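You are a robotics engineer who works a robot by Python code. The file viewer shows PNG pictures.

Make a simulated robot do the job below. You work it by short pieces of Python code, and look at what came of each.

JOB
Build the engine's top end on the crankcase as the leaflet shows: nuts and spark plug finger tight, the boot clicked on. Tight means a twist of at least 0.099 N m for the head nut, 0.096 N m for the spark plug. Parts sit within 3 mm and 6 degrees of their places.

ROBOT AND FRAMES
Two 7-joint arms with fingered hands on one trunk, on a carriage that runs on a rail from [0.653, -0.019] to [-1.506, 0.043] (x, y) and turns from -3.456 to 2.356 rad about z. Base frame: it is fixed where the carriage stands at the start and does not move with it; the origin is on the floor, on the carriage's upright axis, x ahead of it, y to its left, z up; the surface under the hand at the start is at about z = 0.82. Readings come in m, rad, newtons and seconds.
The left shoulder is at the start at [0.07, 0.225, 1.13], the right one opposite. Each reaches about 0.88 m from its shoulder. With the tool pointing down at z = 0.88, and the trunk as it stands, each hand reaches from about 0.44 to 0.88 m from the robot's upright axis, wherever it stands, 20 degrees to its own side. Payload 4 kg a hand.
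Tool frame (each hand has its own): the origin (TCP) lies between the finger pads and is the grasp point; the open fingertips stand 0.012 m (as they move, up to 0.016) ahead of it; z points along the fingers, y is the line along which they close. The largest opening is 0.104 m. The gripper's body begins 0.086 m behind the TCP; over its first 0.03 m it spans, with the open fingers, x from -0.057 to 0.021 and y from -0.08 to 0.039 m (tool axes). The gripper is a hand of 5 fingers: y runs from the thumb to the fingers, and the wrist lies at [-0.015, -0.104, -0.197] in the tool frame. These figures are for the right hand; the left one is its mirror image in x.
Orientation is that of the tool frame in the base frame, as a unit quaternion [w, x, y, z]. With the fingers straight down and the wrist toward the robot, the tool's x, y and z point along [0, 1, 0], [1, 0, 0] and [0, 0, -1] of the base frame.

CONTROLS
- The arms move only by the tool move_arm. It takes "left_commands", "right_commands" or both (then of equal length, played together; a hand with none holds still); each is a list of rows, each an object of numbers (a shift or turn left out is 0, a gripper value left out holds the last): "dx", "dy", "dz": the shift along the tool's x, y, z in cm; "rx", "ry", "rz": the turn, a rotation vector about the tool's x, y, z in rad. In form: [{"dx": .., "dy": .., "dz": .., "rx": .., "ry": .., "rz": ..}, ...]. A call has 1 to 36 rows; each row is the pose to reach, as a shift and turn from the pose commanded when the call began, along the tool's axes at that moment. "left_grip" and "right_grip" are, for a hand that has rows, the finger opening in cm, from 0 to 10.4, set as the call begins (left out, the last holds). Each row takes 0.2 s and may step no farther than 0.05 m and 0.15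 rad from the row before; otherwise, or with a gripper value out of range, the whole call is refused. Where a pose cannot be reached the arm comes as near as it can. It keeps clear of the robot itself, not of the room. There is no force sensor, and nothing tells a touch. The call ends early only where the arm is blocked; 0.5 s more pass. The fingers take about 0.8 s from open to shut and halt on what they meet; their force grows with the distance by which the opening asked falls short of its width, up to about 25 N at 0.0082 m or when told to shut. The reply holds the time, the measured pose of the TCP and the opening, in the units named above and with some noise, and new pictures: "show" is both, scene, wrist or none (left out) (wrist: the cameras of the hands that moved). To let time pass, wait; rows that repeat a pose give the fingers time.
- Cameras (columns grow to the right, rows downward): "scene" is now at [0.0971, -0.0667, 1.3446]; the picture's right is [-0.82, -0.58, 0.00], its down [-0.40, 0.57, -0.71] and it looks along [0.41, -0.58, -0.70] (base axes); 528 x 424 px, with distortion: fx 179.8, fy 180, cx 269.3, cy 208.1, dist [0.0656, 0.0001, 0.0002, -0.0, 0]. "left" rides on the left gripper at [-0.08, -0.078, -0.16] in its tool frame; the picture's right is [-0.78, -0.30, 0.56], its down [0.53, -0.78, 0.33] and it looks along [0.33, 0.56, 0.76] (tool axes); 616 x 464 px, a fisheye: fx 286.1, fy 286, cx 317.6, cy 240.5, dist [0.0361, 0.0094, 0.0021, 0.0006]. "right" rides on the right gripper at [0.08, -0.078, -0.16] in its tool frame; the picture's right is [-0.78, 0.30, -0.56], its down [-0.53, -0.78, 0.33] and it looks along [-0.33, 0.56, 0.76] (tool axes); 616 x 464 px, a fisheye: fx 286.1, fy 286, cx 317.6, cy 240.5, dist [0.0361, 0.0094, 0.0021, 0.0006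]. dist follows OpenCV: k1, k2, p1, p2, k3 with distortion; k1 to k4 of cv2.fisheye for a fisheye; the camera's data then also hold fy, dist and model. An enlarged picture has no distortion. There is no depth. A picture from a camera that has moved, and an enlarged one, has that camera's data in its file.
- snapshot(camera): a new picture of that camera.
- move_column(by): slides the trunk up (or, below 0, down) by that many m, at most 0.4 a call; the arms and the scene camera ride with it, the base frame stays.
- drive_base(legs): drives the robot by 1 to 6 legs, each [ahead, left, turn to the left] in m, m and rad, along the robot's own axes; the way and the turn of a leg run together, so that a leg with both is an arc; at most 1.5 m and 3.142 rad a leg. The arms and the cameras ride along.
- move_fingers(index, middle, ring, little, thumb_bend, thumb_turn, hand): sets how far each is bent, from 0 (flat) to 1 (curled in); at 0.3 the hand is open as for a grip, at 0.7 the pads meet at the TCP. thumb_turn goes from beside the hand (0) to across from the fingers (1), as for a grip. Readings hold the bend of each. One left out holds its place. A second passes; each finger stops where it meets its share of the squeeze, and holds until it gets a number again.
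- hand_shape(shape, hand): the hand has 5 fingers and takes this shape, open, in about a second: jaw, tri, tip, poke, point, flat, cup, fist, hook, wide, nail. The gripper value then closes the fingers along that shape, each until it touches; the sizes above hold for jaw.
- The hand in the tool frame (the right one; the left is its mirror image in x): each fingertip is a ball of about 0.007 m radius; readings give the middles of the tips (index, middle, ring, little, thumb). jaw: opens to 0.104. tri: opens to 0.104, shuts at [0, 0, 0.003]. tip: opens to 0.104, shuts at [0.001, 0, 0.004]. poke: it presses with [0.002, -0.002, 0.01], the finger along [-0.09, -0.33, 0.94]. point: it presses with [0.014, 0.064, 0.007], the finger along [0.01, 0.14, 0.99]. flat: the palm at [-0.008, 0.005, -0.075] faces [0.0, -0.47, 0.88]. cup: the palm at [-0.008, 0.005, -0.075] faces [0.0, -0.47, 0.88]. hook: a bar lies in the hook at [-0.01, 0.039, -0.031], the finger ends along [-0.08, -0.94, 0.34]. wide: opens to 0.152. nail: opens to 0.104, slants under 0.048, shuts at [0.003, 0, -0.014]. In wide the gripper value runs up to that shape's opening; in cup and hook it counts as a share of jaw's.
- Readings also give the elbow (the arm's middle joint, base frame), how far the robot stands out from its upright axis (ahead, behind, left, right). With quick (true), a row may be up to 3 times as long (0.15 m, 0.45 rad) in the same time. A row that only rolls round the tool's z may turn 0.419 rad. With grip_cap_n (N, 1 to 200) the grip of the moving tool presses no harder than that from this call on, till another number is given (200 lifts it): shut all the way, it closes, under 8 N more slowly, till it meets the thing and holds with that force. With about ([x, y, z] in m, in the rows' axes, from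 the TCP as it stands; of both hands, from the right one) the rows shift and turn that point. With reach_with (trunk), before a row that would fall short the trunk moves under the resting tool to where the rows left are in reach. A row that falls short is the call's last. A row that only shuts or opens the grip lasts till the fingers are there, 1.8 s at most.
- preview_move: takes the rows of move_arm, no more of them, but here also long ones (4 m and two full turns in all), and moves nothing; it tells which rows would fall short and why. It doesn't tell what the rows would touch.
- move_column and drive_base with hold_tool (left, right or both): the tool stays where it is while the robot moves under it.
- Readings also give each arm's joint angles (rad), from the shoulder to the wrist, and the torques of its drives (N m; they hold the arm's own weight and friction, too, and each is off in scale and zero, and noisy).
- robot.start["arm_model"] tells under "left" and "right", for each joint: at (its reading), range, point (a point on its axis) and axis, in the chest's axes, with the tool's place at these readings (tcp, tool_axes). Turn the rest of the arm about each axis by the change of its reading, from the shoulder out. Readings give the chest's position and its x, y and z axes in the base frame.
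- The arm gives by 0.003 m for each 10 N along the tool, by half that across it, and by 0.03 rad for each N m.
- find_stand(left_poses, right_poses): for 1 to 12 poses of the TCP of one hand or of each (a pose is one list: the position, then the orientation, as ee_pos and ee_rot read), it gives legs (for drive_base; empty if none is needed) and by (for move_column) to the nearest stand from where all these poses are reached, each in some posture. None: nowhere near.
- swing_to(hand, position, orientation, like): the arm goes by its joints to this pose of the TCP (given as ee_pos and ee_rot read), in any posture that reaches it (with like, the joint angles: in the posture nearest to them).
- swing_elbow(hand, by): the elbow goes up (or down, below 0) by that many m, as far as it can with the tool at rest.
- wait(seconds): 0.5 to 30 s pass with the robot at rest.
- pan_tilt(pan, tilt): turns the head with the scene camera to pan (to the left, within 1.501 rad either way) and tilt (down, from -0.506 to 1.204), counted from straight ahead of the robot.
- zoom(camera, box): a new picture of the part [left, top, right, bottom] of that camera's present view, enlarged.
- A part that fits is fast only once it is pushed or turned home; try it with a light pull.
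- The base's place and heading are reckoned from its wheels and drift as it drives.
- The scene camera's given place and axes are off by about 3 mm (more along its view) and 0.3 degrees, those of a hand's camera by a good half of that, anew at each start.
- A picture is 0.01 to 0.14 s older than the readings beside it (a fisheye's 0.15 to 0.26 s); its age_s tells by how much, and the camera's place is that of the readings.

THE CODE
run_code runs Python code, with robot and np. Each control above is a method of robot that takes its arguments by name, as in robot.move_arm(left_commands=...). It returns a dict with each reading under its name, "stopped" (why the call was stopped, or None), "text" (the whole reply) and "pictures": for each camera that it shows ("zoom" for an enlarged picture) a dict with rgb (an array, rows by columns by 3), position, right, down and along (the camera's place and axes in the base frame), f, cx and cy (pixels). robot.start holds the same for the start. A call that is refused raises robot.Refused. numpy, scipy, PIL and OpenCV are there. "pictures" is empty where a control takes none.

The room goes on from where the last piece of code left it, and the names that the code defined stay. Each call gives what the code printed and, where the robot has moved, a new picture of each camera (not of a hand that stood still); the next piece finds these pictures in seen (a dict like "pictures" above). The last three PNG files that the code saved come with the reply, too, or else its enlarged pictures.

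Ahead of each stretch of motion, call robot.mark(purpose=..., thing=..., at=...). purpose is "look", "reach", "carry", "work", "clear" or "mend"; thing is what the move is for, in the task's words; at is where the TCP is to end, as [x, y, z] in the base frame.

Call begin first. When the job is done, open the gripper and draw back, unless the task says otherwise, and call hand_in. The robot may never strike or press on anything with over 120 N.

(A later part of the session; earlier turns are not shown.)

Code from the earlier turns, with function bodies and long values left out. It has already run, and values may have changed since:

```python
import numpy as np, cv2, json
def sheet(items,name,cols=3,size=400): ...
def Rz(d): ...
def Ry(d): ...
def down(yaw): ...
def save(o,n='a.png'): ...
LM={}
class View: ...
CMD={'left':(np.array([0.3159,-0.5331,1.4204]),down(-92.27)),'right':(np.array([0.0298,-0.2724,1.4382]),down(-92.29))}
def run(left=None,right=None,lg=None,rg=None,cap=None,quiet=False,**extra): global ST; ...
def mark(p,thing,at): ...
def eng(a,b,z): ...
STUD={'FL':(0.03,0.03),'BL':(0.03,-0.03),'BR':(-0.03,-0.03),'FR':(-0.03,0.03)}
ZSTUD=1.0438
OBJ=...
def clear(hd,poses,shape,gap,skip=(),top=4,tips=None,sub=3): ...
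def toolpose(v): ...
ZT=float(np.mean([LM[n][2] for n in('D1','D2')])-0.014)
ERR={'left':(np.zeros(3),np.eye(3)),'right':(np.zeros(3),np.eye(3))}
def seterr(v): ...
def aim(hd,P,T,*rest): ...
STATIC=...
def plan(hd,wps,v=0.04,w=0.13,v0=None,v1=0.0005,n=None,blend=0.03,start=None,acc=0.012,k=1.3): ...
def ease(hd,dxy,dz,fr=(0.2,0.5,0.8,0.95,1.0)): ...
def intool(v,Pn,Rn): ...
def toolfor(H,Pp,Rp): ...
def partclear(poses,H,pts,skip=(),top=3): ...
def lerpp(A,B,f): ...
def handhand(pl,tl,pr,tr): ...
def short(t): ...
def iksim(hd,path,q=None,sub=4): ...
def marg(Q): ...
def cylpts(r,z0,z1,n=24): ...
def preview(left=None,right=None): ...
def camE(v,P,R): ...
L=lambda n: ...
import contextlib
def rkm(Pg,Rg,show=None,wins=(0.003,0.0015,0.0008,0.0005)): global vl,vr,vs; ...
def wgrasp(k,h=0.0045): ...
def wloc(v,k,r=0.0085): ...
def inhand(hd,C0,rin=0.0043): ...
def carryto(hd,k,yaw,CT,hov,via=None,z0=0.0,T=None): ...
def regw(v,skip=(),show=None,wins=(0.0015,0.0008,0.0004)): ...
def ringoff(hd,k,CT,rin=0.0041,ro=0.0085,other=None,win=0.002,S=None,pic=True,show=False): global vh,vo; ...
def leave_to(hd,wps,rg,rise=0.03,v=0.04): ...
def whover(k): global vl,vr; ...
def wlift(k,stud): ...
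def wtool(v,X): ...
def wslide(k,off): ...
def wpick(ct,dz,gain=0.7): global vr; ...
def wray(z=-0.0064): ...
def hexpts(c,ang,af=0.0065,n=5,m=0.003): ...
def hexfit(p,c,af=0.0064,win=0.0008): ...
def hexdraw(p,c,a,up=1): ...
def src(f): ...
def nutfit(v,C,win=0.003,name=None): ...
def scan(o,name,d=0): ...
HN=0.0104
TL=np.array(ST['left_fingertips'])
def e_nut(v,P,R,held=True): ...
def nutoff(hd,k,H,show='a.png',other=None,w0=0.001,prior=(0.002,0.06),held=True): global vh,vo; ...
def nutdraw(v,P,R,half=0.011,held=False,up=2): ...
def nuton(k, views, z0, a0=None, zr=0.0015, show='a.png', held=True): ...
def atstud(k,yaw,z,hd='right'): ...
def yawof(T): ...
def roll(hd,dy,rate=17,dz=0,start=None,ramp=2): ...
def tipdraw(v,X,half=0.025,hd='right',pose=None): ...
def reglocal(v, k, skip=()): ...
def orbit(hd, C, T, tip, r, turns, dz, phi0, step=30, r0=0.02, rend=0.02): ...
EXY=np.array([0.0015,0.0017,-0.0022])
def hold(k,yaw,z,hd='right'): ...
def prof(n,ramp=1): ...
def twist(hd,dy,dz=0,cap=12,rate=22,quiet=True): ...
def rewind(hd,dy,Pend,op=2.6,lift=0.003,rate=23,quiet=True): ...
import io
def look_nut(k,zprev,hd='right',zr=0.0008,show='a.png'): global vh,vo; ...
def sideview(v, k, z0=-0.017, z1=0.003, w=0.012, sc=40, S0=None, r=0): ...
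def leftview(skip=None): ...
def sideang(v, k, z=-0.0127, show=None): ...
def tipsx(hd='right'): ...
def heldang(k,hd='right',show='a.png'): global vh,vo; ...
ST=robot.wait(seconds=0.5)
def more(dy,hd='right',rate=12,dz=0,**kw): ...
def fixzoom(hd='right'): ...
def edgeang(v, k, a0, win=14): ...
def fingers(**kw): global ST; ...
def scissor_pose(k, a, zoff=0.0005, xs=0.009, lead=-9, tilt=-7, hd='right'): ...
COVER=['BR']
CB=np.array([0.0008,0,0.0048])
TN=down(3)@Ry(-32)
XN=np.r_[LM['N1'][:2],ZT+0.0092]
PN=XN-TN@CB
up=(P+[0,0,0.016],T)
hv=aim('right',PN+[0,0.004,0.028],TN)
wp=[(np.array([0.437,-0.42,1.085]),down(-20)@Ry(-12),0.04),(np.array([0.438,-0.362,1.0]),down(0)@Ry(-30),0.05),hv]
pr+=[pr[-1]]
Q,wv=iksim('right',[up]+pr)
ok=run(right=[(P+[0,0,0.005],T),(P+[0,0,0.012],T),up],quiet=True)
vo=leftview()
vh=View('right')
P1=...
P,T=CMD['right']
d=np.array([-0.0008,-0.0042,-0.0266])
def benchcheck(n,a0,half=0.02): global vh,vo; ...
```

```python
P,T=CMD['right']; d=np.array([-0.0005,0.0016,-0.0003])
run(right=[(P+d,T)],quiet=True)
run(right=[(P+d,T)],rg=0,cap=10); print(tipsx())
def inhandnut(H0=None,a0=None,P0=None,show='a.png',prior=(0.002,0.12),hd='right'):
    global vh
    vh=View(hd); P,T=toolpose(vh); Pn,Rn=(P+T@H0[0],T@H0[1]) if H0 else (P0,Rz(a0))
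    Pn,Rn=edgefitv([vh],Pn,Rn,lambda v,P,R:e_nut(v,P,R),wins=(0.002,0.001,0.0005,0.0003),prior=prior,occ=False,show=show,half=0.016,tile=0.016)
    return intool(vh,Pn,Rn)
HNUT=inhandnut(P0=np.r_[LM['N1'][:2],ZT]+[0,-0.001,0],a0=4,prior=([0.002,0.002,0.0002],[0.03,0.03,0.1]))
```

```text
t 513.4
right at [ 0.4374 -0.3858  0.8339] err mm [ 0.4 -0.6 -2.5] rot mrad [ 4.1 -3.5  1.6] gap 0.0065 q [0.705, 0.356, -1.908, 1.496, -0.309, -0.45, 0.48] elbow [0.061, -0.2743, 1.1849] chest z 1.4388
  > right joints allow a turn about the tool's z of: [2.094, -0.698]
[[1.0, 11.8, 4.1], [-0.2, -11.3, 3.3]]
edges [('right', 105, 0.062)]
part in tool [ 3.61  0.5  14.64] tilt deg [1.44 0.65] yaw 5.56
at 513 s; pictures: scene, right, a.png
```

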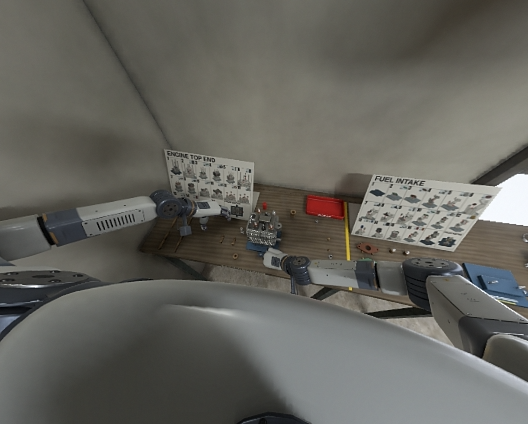

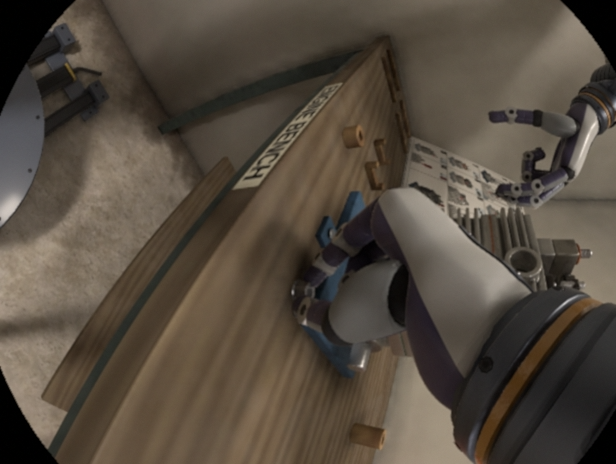

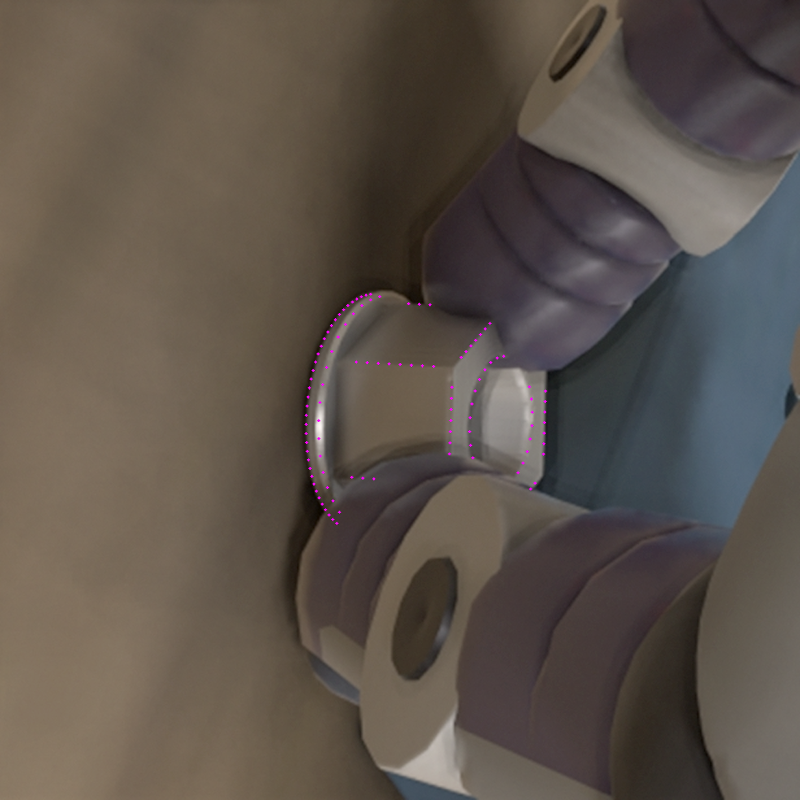

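```python
STATIC.remove('N1'); OBJ.pop('N1'); k='FL'; S=eng(*STUD[k],ZSTUD); Y0=55
ERR['right']=(np.array([0.0012,0.0016,-0.0018]),np.eye(3))
Pt,Tt=toolfor(HNUT,S+[0,0,0.006],Rz(Y0)); tg=aim('right',Pt,Tt); P,T0=CMD['right']; TP=np.array(ST['right_fingertips'])
wp=[(P+[0,0.002,0.02],T0,0.01),(np.array([0.455,-0.365,0.98]),lerpp((P,T0),tg,.25)[1],0.05),(np.array([0.485,-0.385,1.095]),lerpp((P,T0),tg,.75)[1],0.04),(tg[0]+[-0.004,0.006,0.014],lerpp((P,T0),tg,.97)[1],.012),tg]
pr=plan('right',wp,v=0.04,v0=0.005,acc=0.01); pr+=[pr[-1]]
print(len(pr),short(preview(right=pr)),clear('right',pr,'tip',0.013,tips=TP,skip=('table',)),partclear(pr,HNUT,cylpts(0.008,0,0.0104),skip=('table',)))
Q,wv=iksim('right',pr); print(marg(Q),wv,np.round(Q[-1],2)); print(min(handhand(CMD['left'],TL*[-1,1,1],p,TP) for p in pr))
if marg(Q).min()>0.15:
    mark('carry','head nut',Pt); run(right=pr); print(tipsx())
    Pn,Rn,Hn=nutoff('right',k,HNUT,w0=0.0015)
```

```text
15 every row is in reach [(12.3, 'base', 'thumb'), (12.3, 'studFL', 'f0'), (12.6, 'cylinder', 'f3'), (17.7, 'headport', 'f3')] [(4.7, 'base'), (8.1, 'studFL'), (20.3, 'bridge')]
[1.2  0.42 0.13 0.51 2.45 1.45 2.53] 0.0 [ 1.74  0.02 -2.44  1.62  0.37  0.37  0.26]
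(np.float64(115.2), 'f0', 'f0')
at 513 s; pictures: scene
```

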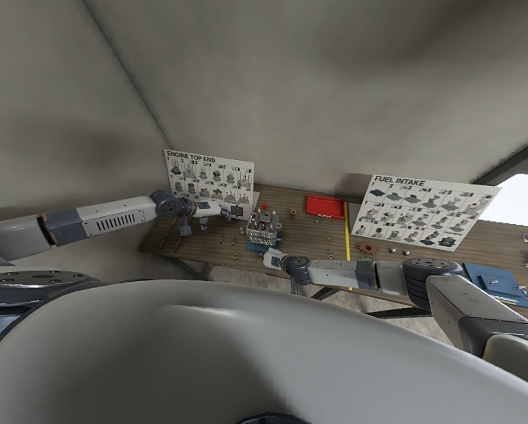

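```python
for Y0 in (-45,-30,-15,5,20,35):
    Pt,Tt=toolfor(HNUT,S+[0,0,0.006],Rz(Y0)); tg=aim('right',Pt,Tt)
    wp=[(P+[0,0.002,0.02],T0,0.01),(np.array([0.455,-0.365,0.98]),lerpp((P,T0),tg,.4)[1],0.05),(np.array([0.485,-0.385,1.095]),lerpp((P,T0),tg,.85)[1],0.04),(tg[0]+[-0.004,0.006,0.014],lerpp((P,T0),tg,.99)[1],.012),tg]
    pr=plan('right',wp,v=0.04,v0=0.005,acc=0.01); Q,wv=iksim('right',pr); print(Y0,marg(Q).min(),wv,np.round(Q[-1],2),'q6 max',Q[:,5].max().round(2))
```

```text
-45 0.29 0.0 [ 0.76 -0.03 -1.54  1.78 -0.07 -1.66  0.63] q6 max -0.49
-30 0.41 0.0 [ 0.86  0.08 -1.61  1.87  0.05 -1.45  0.54] q6 max -0.48
-15 0.38 0.0 [ 0.99  0.18 -1.7   1.93  0.18 -1.2   0.46] q6 max -0.48
5 0.38 0.0 [ 1.21  0.27 -1.86  1.94  0.36 -0.81  0.32] q6 max -0.48
20 0.41 0.0 [ 1.42  0.25 -2.05  1.89  0.48 -0.46  0.23] q6 max -0.46
35 0.29 0.0 [ 1.62  0.15 -2.27  1.8   0.49 -0.07  0.25] q6 max -0.07
at 513 s; pictures: none, as the robot has not moved
```

```python
Y0=5
Pt,Tt=toolfor(HNUT,S+[0,0,0.006],Rz(Y0)); tg=aim('right',Pt,Tt)
wp=[(P+[0,0.002,0.02],T0,0.01),(np.array([0.455,-0.365,0.98]),T0,0.05),(np.array([0.485,-0.385,1.095]),tg[1],0.04),(tg[0]+[-0.004,0.006,0.014],tg[1],.012),tg]
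pr=plan('right',wp,v=0.04,v0=0.005,acc=0.01); pr+=[pr[-1]]
print(len(pr),clear('right',pr,'tip',0.013,tips=TP,skip=('table',)),partclear(pr,HNUT,cylpts(0.008,0,0.0104),skip=('table',)))
mark('carry','head nut',Pt); run(right=pr); print(tipsx())
Pn,Rn,Hn=nutoff('right',k,HNUT,w0=0.0015)
```

```text
14 [(12.4, 'studFL', 'f0'), (12.5, 'base', 'thumb'), (12.6, 'cylinder', 'f3'), (16.6, 'headport', 'f3')] [(4.9, 'base'), (8.1, 'studFL'), (20.3, 'bridge')]
t 516.4
right at [ 0.5163 -0.4318  1.0646] err mm [ 2.8 -0.6 -1.8] rot mrad [-0.9 -2.8  3.1] gap 0.0074 q [1.21, 0.258, -1.868, 1.927, 0.347, -0.798, 0.326] elbow [0.091, -0.3782, 1.3157] chest z 1.4384
  > right joints allow a turn about the tool's z of: [1.92, -0.698]
[[0.5, 11.2, 4.5], [1.3, -11.7, 3.2]]
   right regw ['scF', 'hold'] shift at studs [0.25 0.75 0.52]
   left regw ['scF', 'hold', 'N4'] shift at studs [-0.13  0.28  0.41]
right true [ 0.5154 -0.43    1.0644] err mm [ 1.84  1.21 -2.02] rot [ 1.3 -3.1  4.6]
edges [('right', 107, 0.064), ('left', 54, 0.025)]
part in tool [ 4.49 -0.67 13.63] tilt deg [ 1.07 -0.94] yaw 3.09
OFFSET [-0.53  0.86  6.15]
at 516 s; pictures: scene, right, a.png
```

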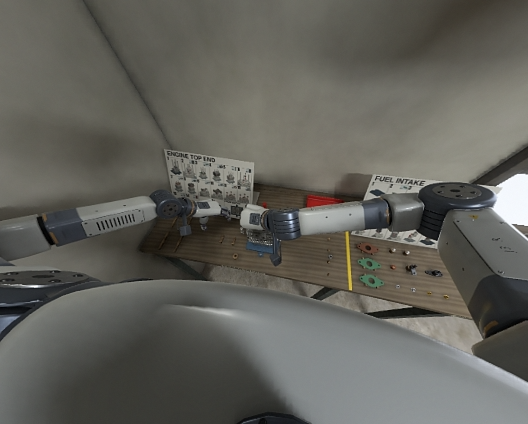

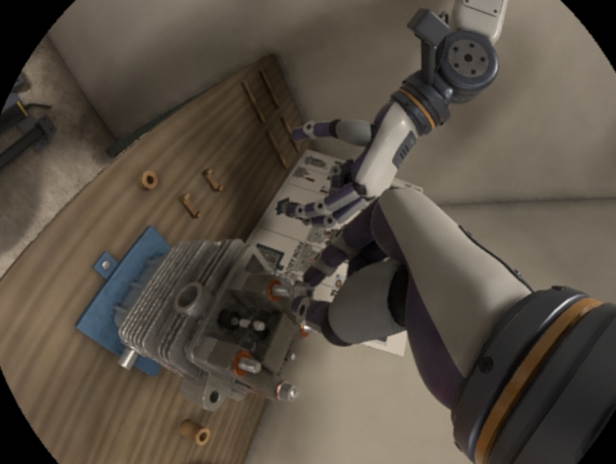

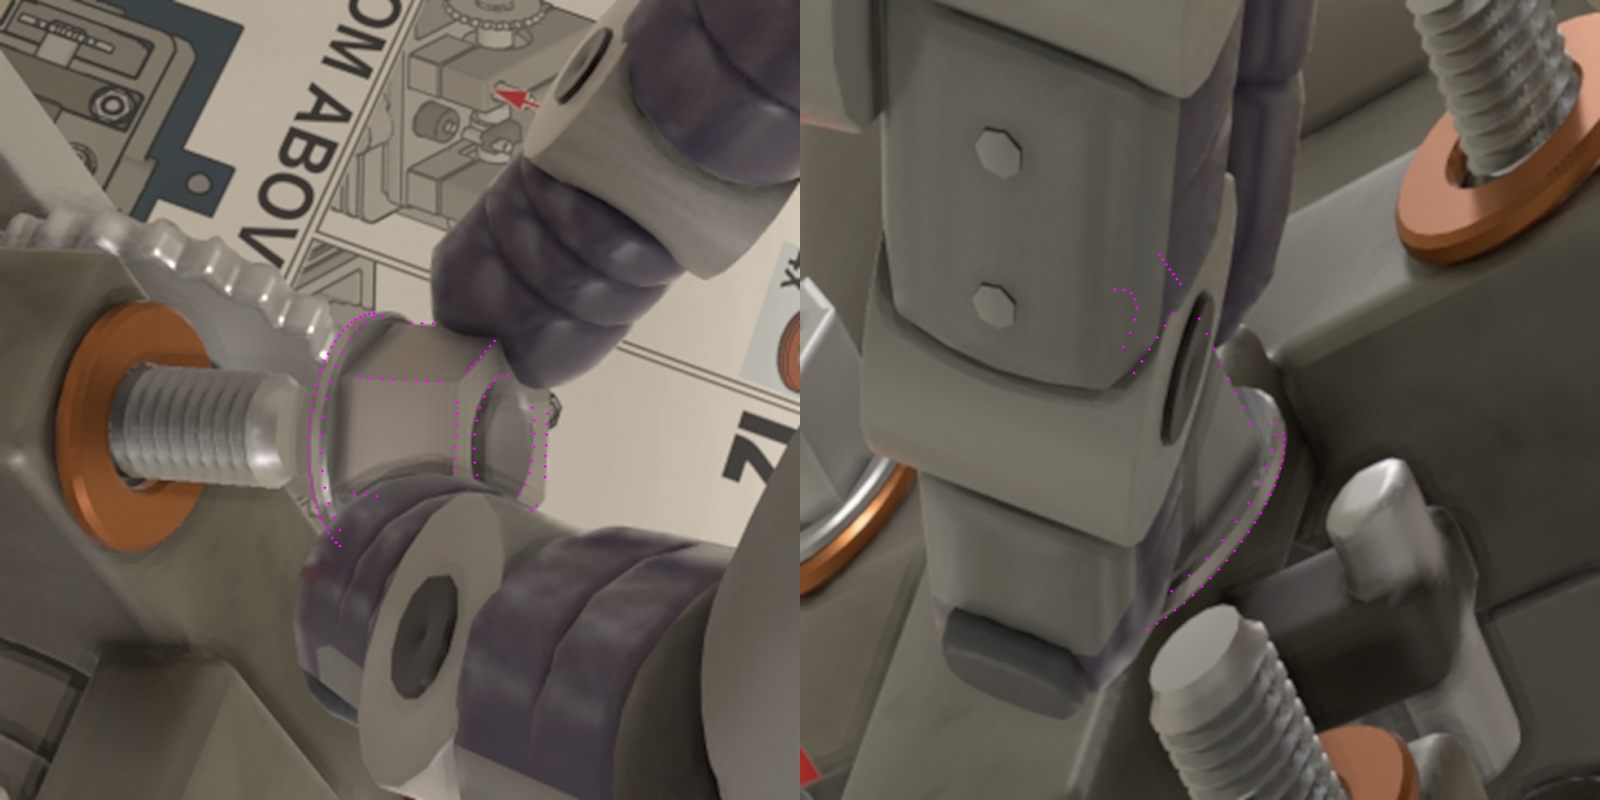

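```python
HNUT=Hn
mark('carry','head nut',CMD['right'][0]-[0,0,0.012])
pr=ease('right',(S-Pn)[:2]*0.8,-0.012,fr=(0.1,0.3,0.5,0.7,0.9,1.0))
run(right=pr); print(tipsx())
Pn,Rn,Hn=nutoff('right',k,HNUT,w0=0.0015)
```

```text
t 517.9
right at [ 0.5149 -0.4312  1.0516] err mm [ 0.9  0.7 -2.8] rot mrad [-1.7 -2.8  3.2] gap 0.0075 q [1.182, 0.257, -1.873, 1.901, 0.319, -0.78, 0.325] elbow [0.0932, -0.3754, 1.304] chest z 1.4384
  > right joints allow a turn about the tool's z of: [1.92, -0.698]
[[1.1, 11.9, 4.9], [1.3, -11.7, 3.2]]
   right regw ['scF', 'hold'] shift at studs [ 0.54 -0.18 -0.27]
   left regw ['scF', 'hold', 'N4'] shift at studs [-0.17  0.32  0.54]
right true [ 0.5158 -0.4289  1.0529] err mm [ 1.8   2.93 -1.53] rot [-3.1 -3.1  4.3]
edges [('right', 102, 0.058), ('left', 49, 0.085)]
part in tool [ 3.64 -0.15 14.31] tilt deg [-1.72  2.13] yaw 4.68
OFFSET [ 0.43  0.78 -5.47]
at 518 s; pictures: scene, right, a.png
```

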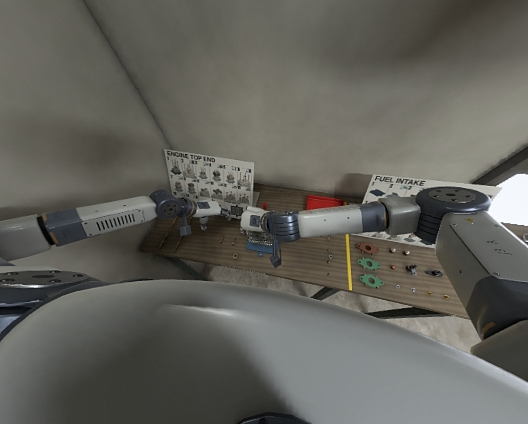

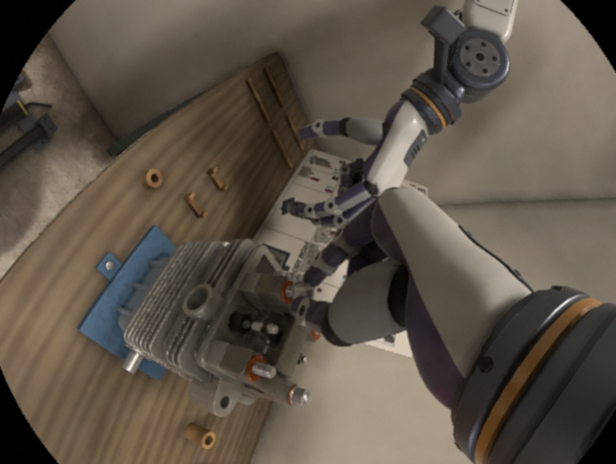

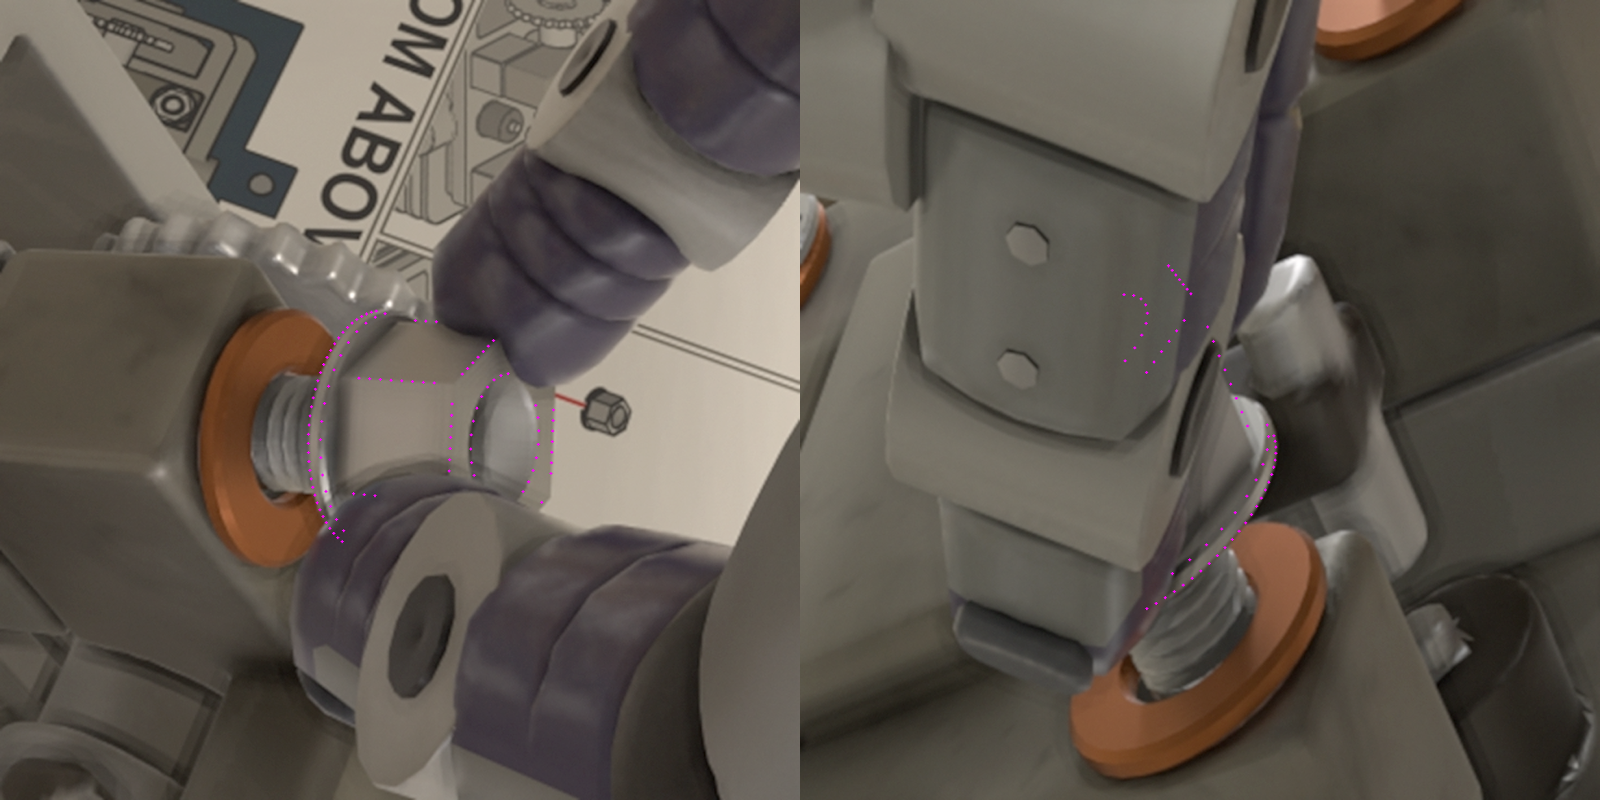

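```python
def gripz(zn): return max(zn+HN+0.0024,1.0452)
zn=ZSTUD-0.0083
P,T=CMD['right']; g0=hold(k,5,gripz(zn)+0.002); g1=hold(k,65,gripz(zn))
c0=P+T@CB; c1=g0[0]+g0[1]@CB; pr=[(P,T)]
for f in (0.2,0.45,0.72,0.95):
    Tn=lerpp((P,T),g0,f)[1]; pr.append((c0+(c1-c0)*f-Tn@CB,Tn))
pr.append((g0[0],down(9)))
pr+=[(g0[0]+(g1[0]-g0[0])*f,down(9+56*f)) for f in (0.33,0.7,0.93,1.0)]
print(short(preview(right=pr)))
mark('reach','head nut',g1[0]+EXY)
run(right=pr,rg=2.4,cap=200)
zn,an=look_nut(k,zn,zr=0.0015)
```

```text
every row is in reach
t 521.2
right at [ 0.5165 -0.4361  1.0498] err mm [ 2.2 -0.3 -1.1] rot mrad [6.3 0.7 5.1] gap 0.0214 q [1.21, -0.091, -1.641, 1.04, 1.932, -1.41, -1.698] elbow [0.2114, -0.3889, 1.3175] chest z 1.438
  > right joints allow a turn about the tool's z of: [3.84, -0.698]
nut FL grid 0.374 0.0 -8.3 fit [ 0.06 -0.31 -8.32] angle 3.7 tilt [-0.2  0.3]
    nut in tool [ 0.99 -1.54  1.48] angle by hand cam 5.0
at 521 s; pictures: scene, right, a.png
```

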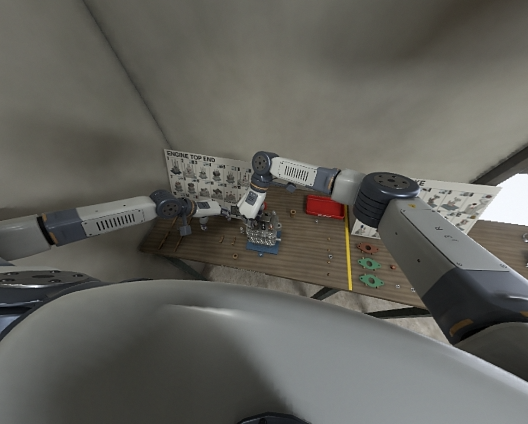

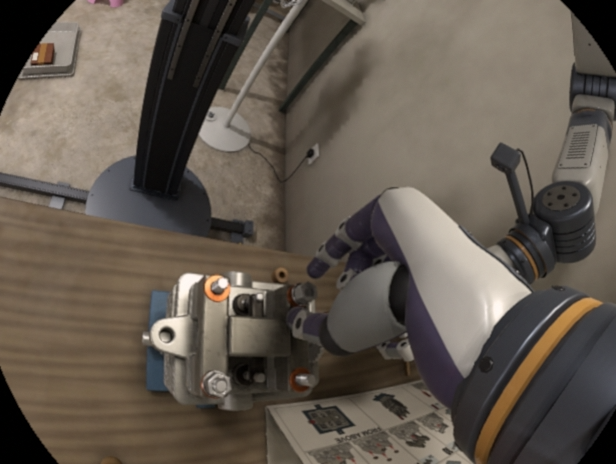

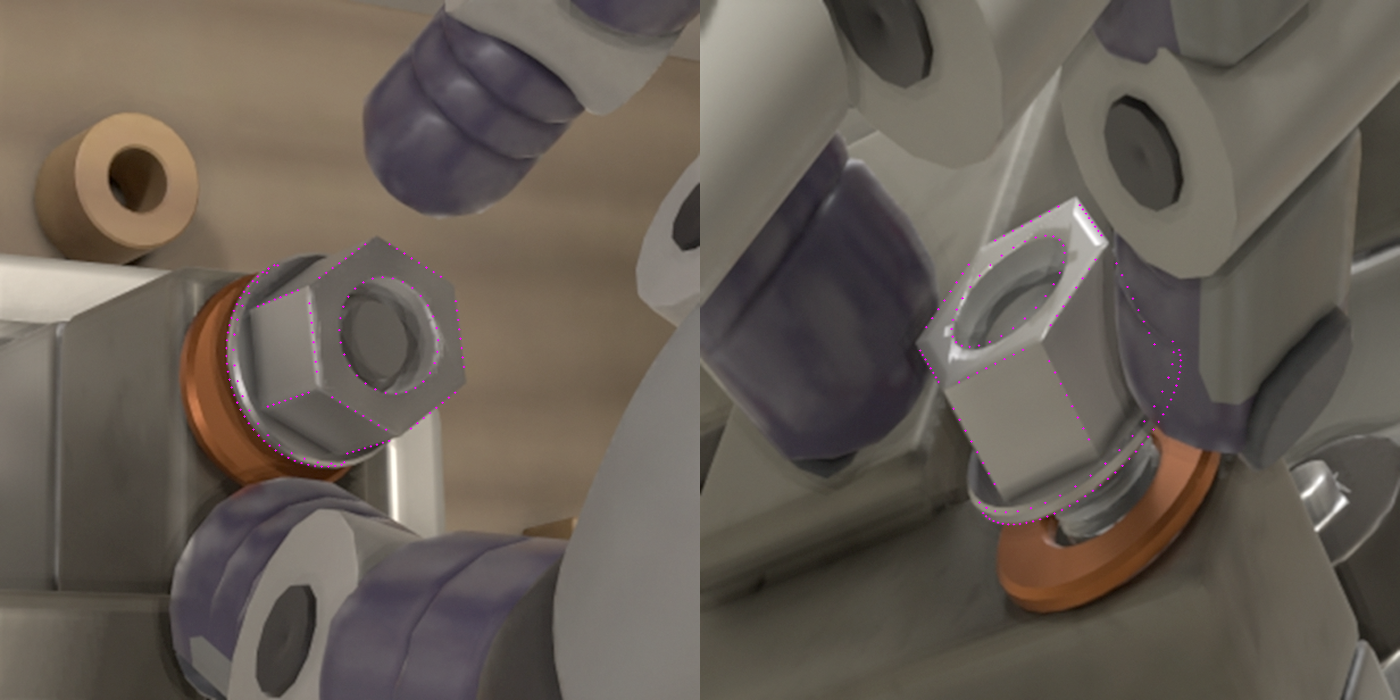

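```python
CUM={k:0}; AN={k:an}
def rundown(k,n,hi,lo,cap=12):
    global zn,an
    for i in range(n):
        y=yawof(CMD['right'][1]); mark('work','head nut',CMD['right'][0]+EXY); dz=gripz(zn-0.0006)-gripz(zn)
        if not twist('right',lo-y,dz=dz,cap=cap): return False
        tp=np.array(tipsx()); d=np.linalg.norm(tp[0]-tp[1])
        if d<19.5 or abs(tp[0,0]-tp[1,0])>5.5: print('grip not clean',round(d,1)); return False
        if not rewind('right',hi-lo,hold(k,hi,gripz(zn-0.0006))[0],op=2.4,lift=0.0015): return False
        z1,a1=look_nut(k,zn-(y-lo-7)/360*0.00125,zr=0.0005); tr=(y-lo-7); tr+=((an-tr-a1+30)%60-30); CUM[k]+=tr; print('    turned',round(tr),'in all',round(CUM[k]),'sank',round((zn-z1)*1000,2))
        zn,an=z1,a1
        if abs((an-hi+30)%60-30)>14: print('flats off'); return False
    return True
print(short(preview(right=roll('right',-162,rate=22,ramp=1))))
rundown(k,3,90,-97)
```

```text
every row is in reach
twist to -97 t 524.5 gap 0.0058 tips [[1.4, 9.4, 4.1], [-0.1, -11.9, 3.5]] tq [-0.25, -0.12, 0.12]
back to 90 t 528.3
nut FL grid 0.387 24.0 -8.86 fit [ 0.02 -0.16 -8.86] angle 26.1 tilt [ 0.3 -0.1]
    nut in tool [ 1.29 -1.1  -0.4 ] angle by hand cam 26.6
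    turned 158 in all 158 sank 0.54
twist to -97 t 531.7 gap 0.0106 tips [[1.3, 9.8, 3.6], [-1.0, -12.1, 2.1]] tq [-0.81, 0.39, 0.27]
back to 90 t 535.2
nut FL grid 0.365 28.0 -9.39 fit [ 0.06 -0.21 -9.41] angle 29.9 tilt [0.2 0. ]
    nut in tool [ 2.45 -2.38  1.38] angle by hand cam 31.3
    turned 176 in all 334 sank 0.55
twist to -97 t 538.9 gap 0.0094 tips [[2.3, 9.6, 4.0], [-0.5, -12.0, 2.3]] tq [-0.33, 0.02, 0.17]
back to 90 t 542.4
nut FL grid 0.385 26.0 -10.03 fit [  0.09  -0.2  -10.  ] angle 28.6 tilt [0.2 0.1]
    nut in tool [ 1.5  -3.06 -0.09] angle by hand cam 29.5
    turned 181 in all 515 sank 0.59
at 542 s; pictures: scene, right, a.png
```

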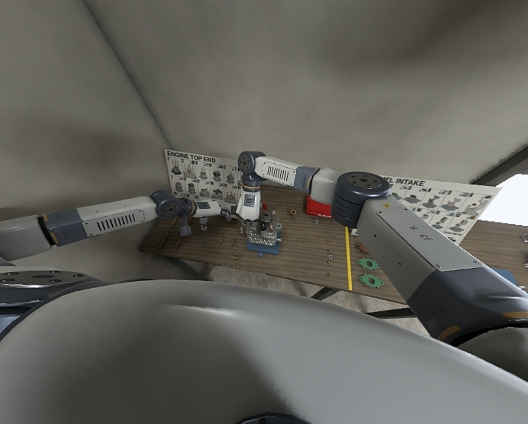

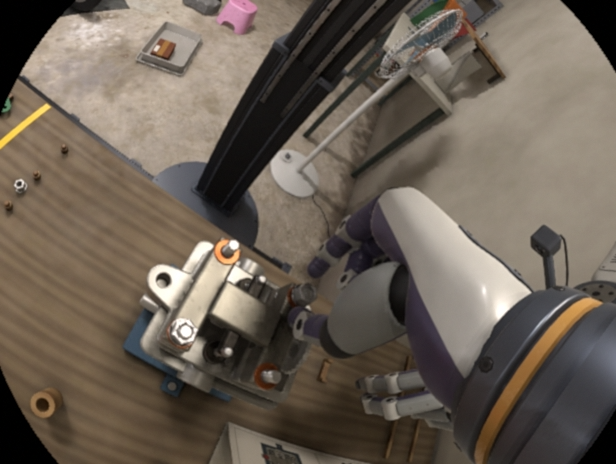

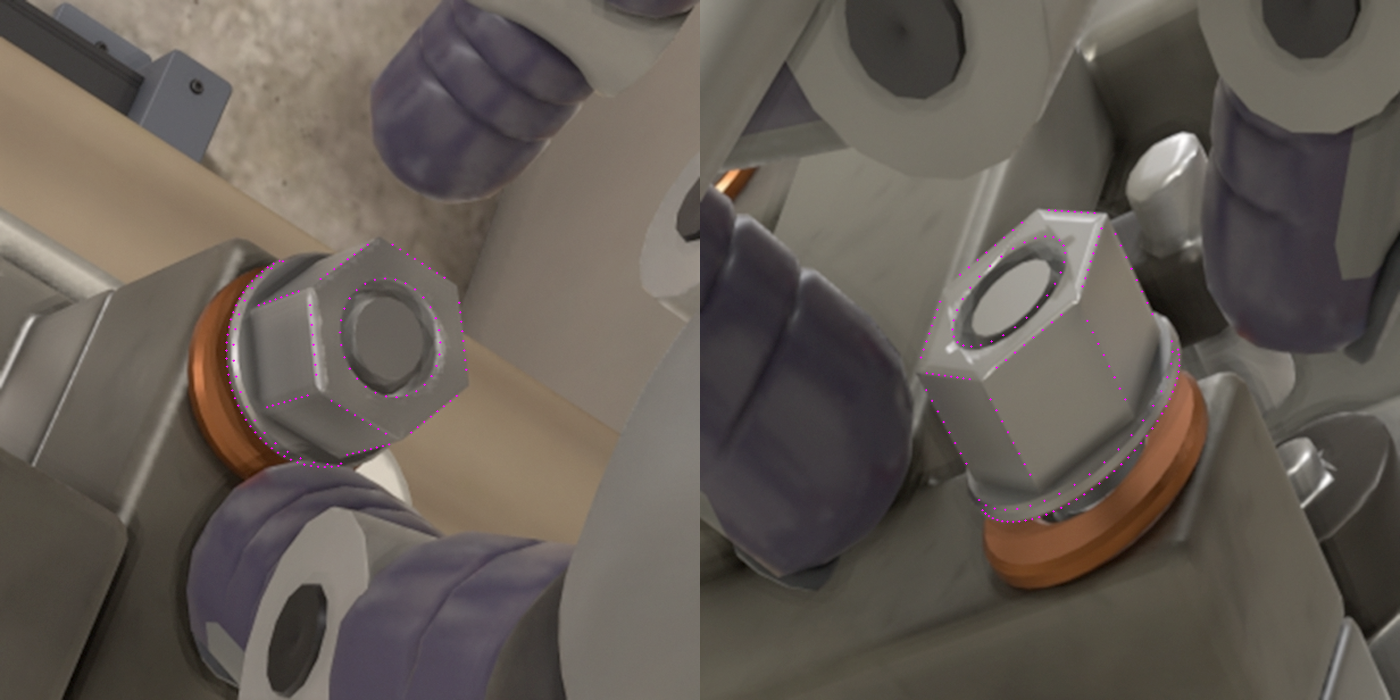

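```python
rundown(k,4,90,-97)
vo=leftview(); save(sideview(vo,k,z0=-0.018,z1=0.012,w=0.02,r=0.008,sc=27),'b.png')
```

```text
twist to -97 t 546.0 gap 0.0075 tips [[1.8, 10.7, 4.1], [-1.6, -12.3, 2.5]] tq [-0.14, -0.26, 0.03]
back to 90 t 549.5
nut FL grid 0.412 24.0 -10.73 fit [ -0.17  -0.24 -10.82] angle 26.4 tilt [ 0.4 -0.3]
    nut in tool [ 1.94 -3.24  0.31] angle by hand cam 28.6
    turned 182 in all 697 sank 0.82
twist to -97 t 553.2 gap 0.0106 tips [[1.8, 10.4, 3.3], [-0.2, -12.1, 1.9]] tq [-0.58, -0.07, 0.04]
back to 90 t 556.7
nut FL grid 0.409 24.0 -11.34 fit [  0.04  -0.19 -11.31] angle 25.7 tilt [0.5 0.2]
    nut in tool [ 2.46 -2.59 -0.9 ] angle by hand cam 26.8
    turned 181 in all 878 sank 0.49
twist to -97 t 560.6 gap 0.0107 tips [[1.1, 10.5, 3.7], [0.2, -11.7, 2.2]] tq [-0.29, 0.19, 0.06]
back to 90 t 564.1
nut FL grid 0.411 22.0 -11.93 fit [ -0.07  -0.18 -11.98] angle 24.5 tilt [ 0.5 -0.3]
    nut in tool [ 1.47 -2.9  -0.14] angle by hand cam 25.6
    turned 181 in all 1059 sank 0.67
twist to -97 t 567.8 gap 0.0067 tips [[1.6, 9.2, 4.5], [-0.8, -12.8, 2.9]] tq [-0.19, -0.03, 0.01]
back to 90 t 571.3
nut FL grid 0.429 24.0 -12.5 fit [  0.02  -0.15 -12.48] angle 26.4 tilt [0.9 0.2]
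    nut in tool [ 2.41 -1.42  0.25] angle by hand cam 27.9
    turned 178 in all 1237 sank 0.5
at 571 s; pictures: scene, a.png, b.png
```

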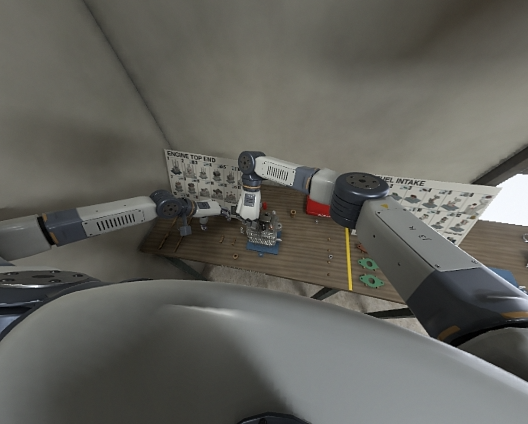

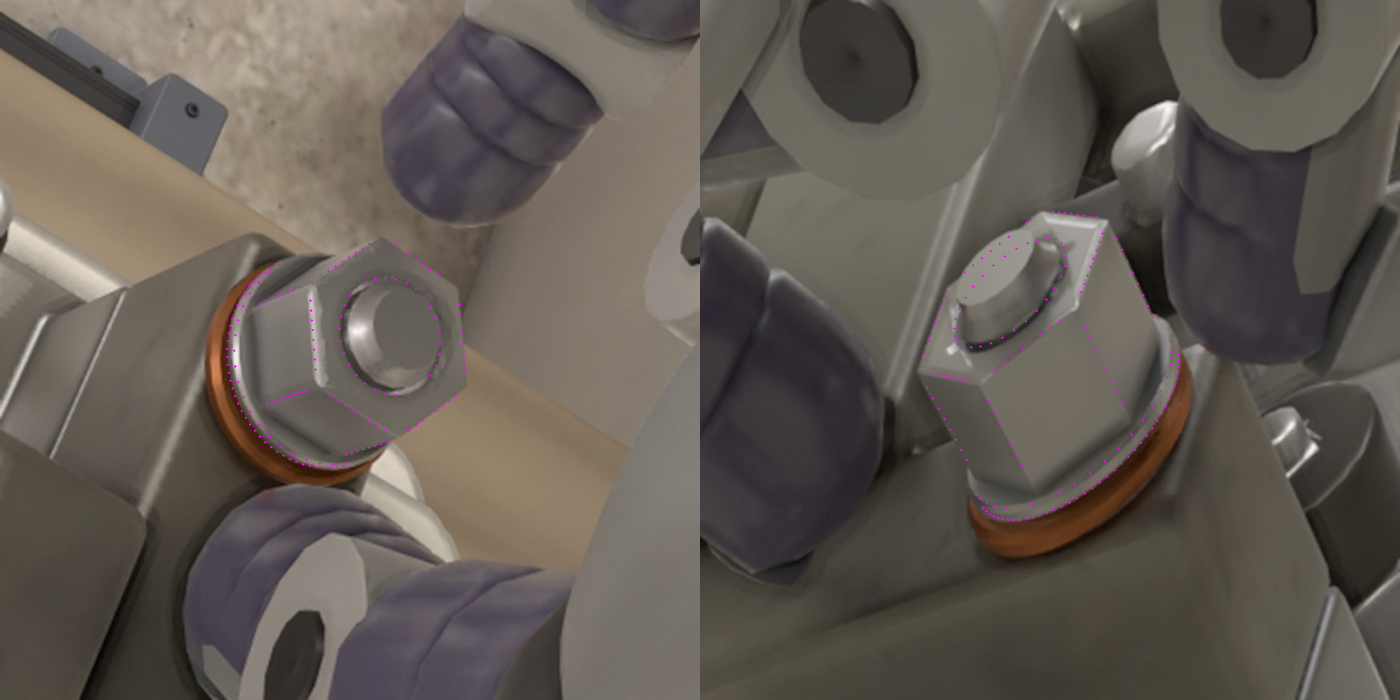

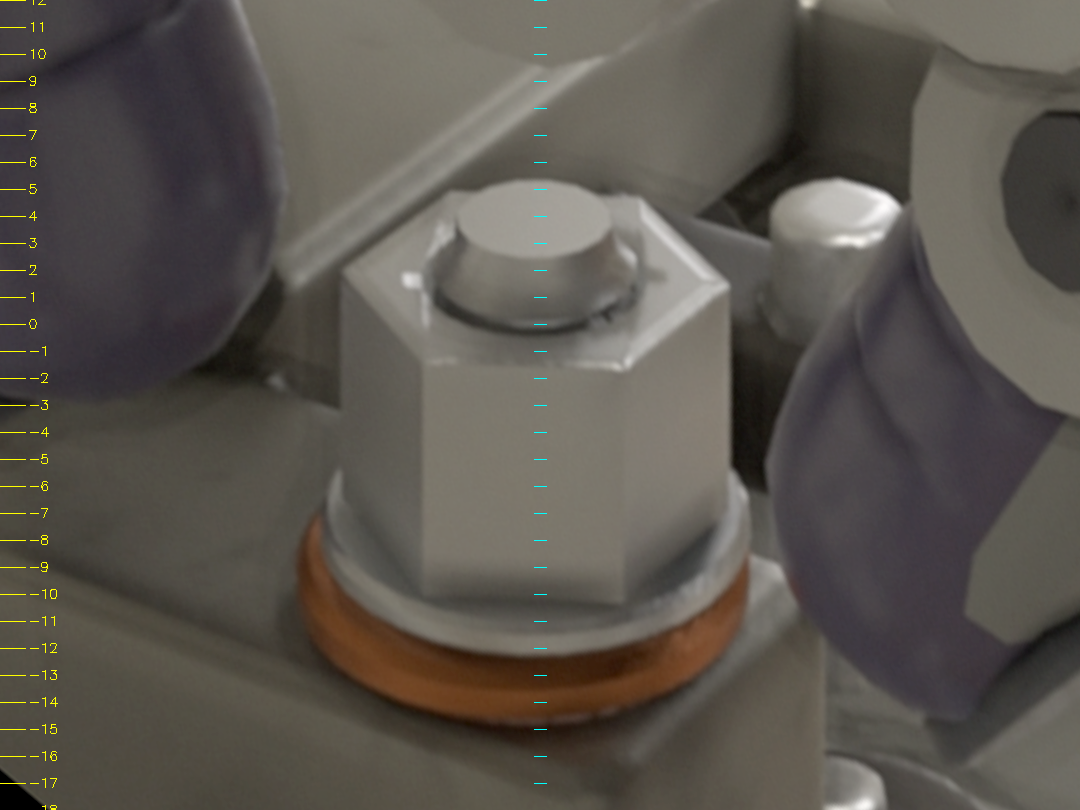

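```python
mark('work','head nut',CMD['right'][0]+EXY)
twist('right',-120,dz=0.0003,cap=12); a_=heldang(k)
```

```text
twist to -30 t 574.3 gap 0.0089 tips [[2.0, 11.9, 4.4], [-0.1, -10.3, 3.3]] tq [-0.32, 1.21, 0.3]
   nut angle 37.5 0.32 side 2.0 0.21 hand leads by (mod 60) 7.6 stud in tool [-0.2  0.7  1.6]
at 574 s; pictures: scene, right, a.png
```

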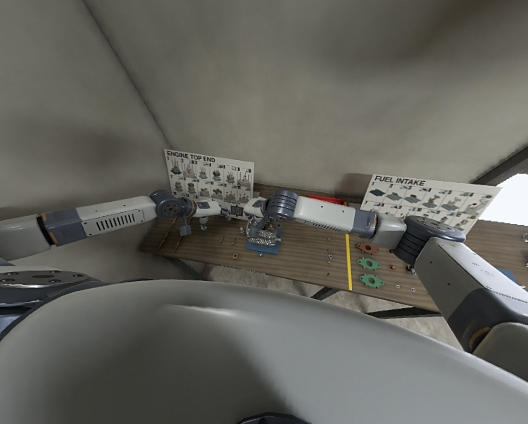

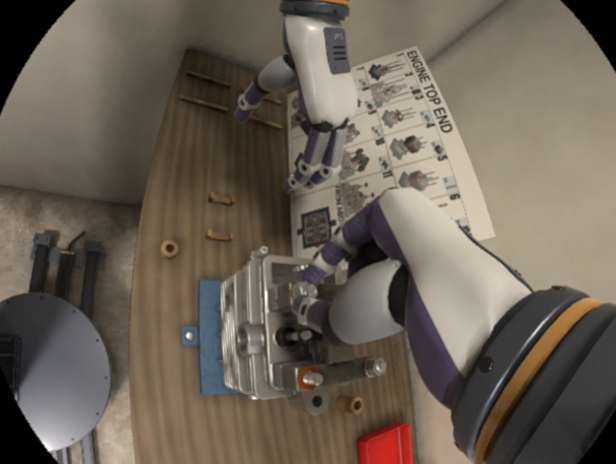

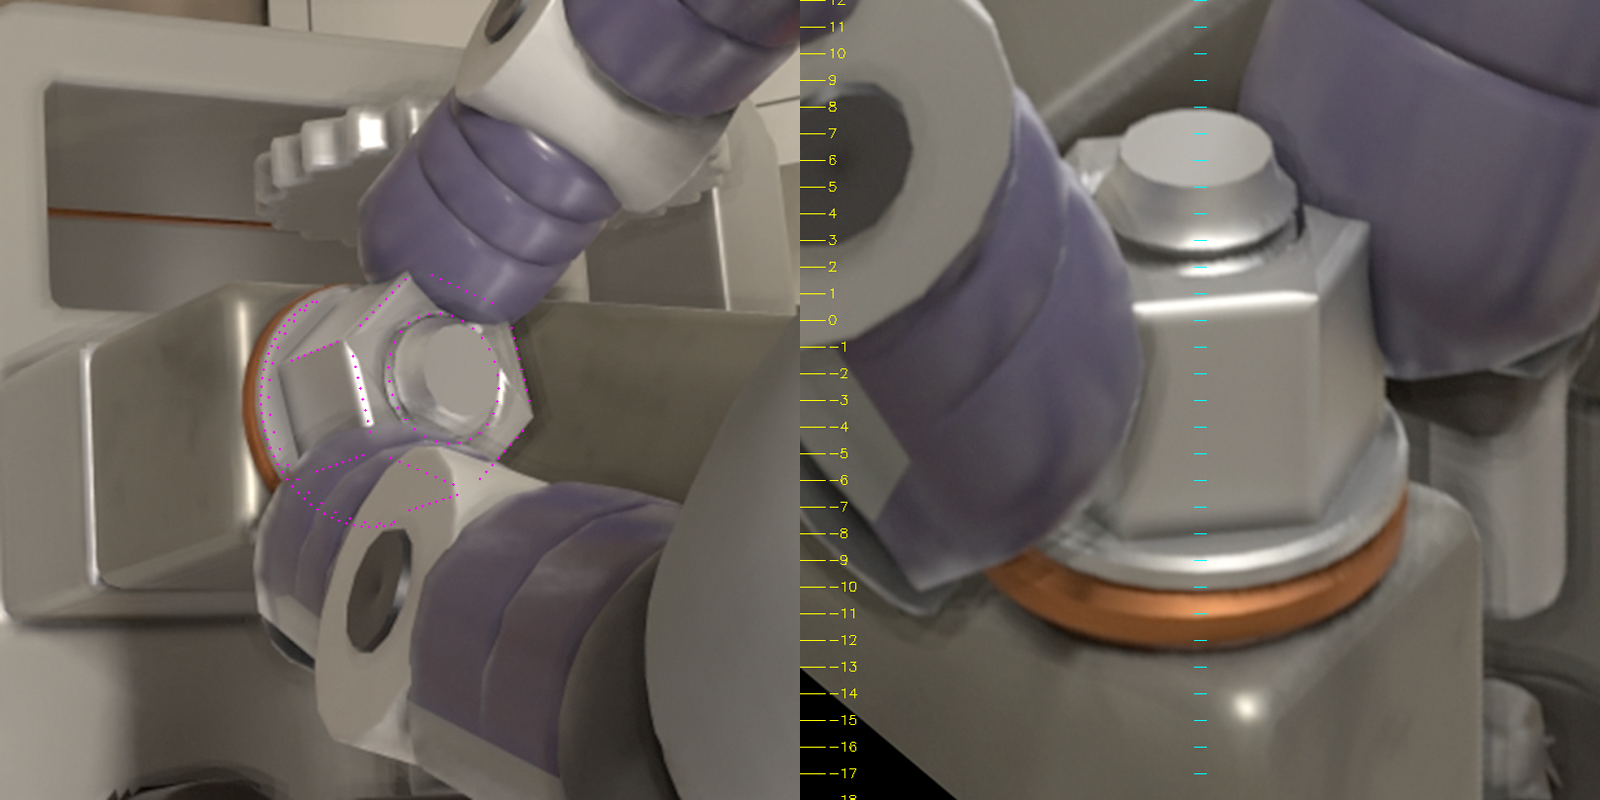

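```python
def lead(k,show=None):
    a=heldang(k,show=show); return (a-yawof(CMD['right'][1])+20)%60-20
for i in range(2):
    more(-33.5,rate=17); L=lead(k,show='a.png')
    if L>17: break
```

```text
yaw -63.5 t 575.2 gap 0.0089 tips [[2.0, 11.9, 4.4], [0.1, -12.3, 2.7]] hand off (tool) [1.8 0.3 3.7] tq [-0.99, 1.17, 0.37] bend [0.67, 1.0, 1.0, 1.0, 0.67, 1.0]
   nut angle 3.0 0.27 side 1.0 0.27 hand leads by (mod 60) 6.8 stud in tool [ 0.8 -0.9  0.4]
yaw -97.0 t 576.2 gap 0.0092 tips [[0.3, 11.1, 3.3], [0.3, -11.7, 2.1]] hand off (tool) [ 1.1 -0.6  3.3] tq [-1.11, 0.72, 0.4] bend [0.67, 1.0, 1.0, 1.0, 0.67, 1.0]
   nut angle 24.5 0.31 side 50.5 0.2 hand leads by (mod 60) 1.5 stud in tool [-0.4 -0.3  1.5]
at 576 s; pictures: scene, right, a.png
```

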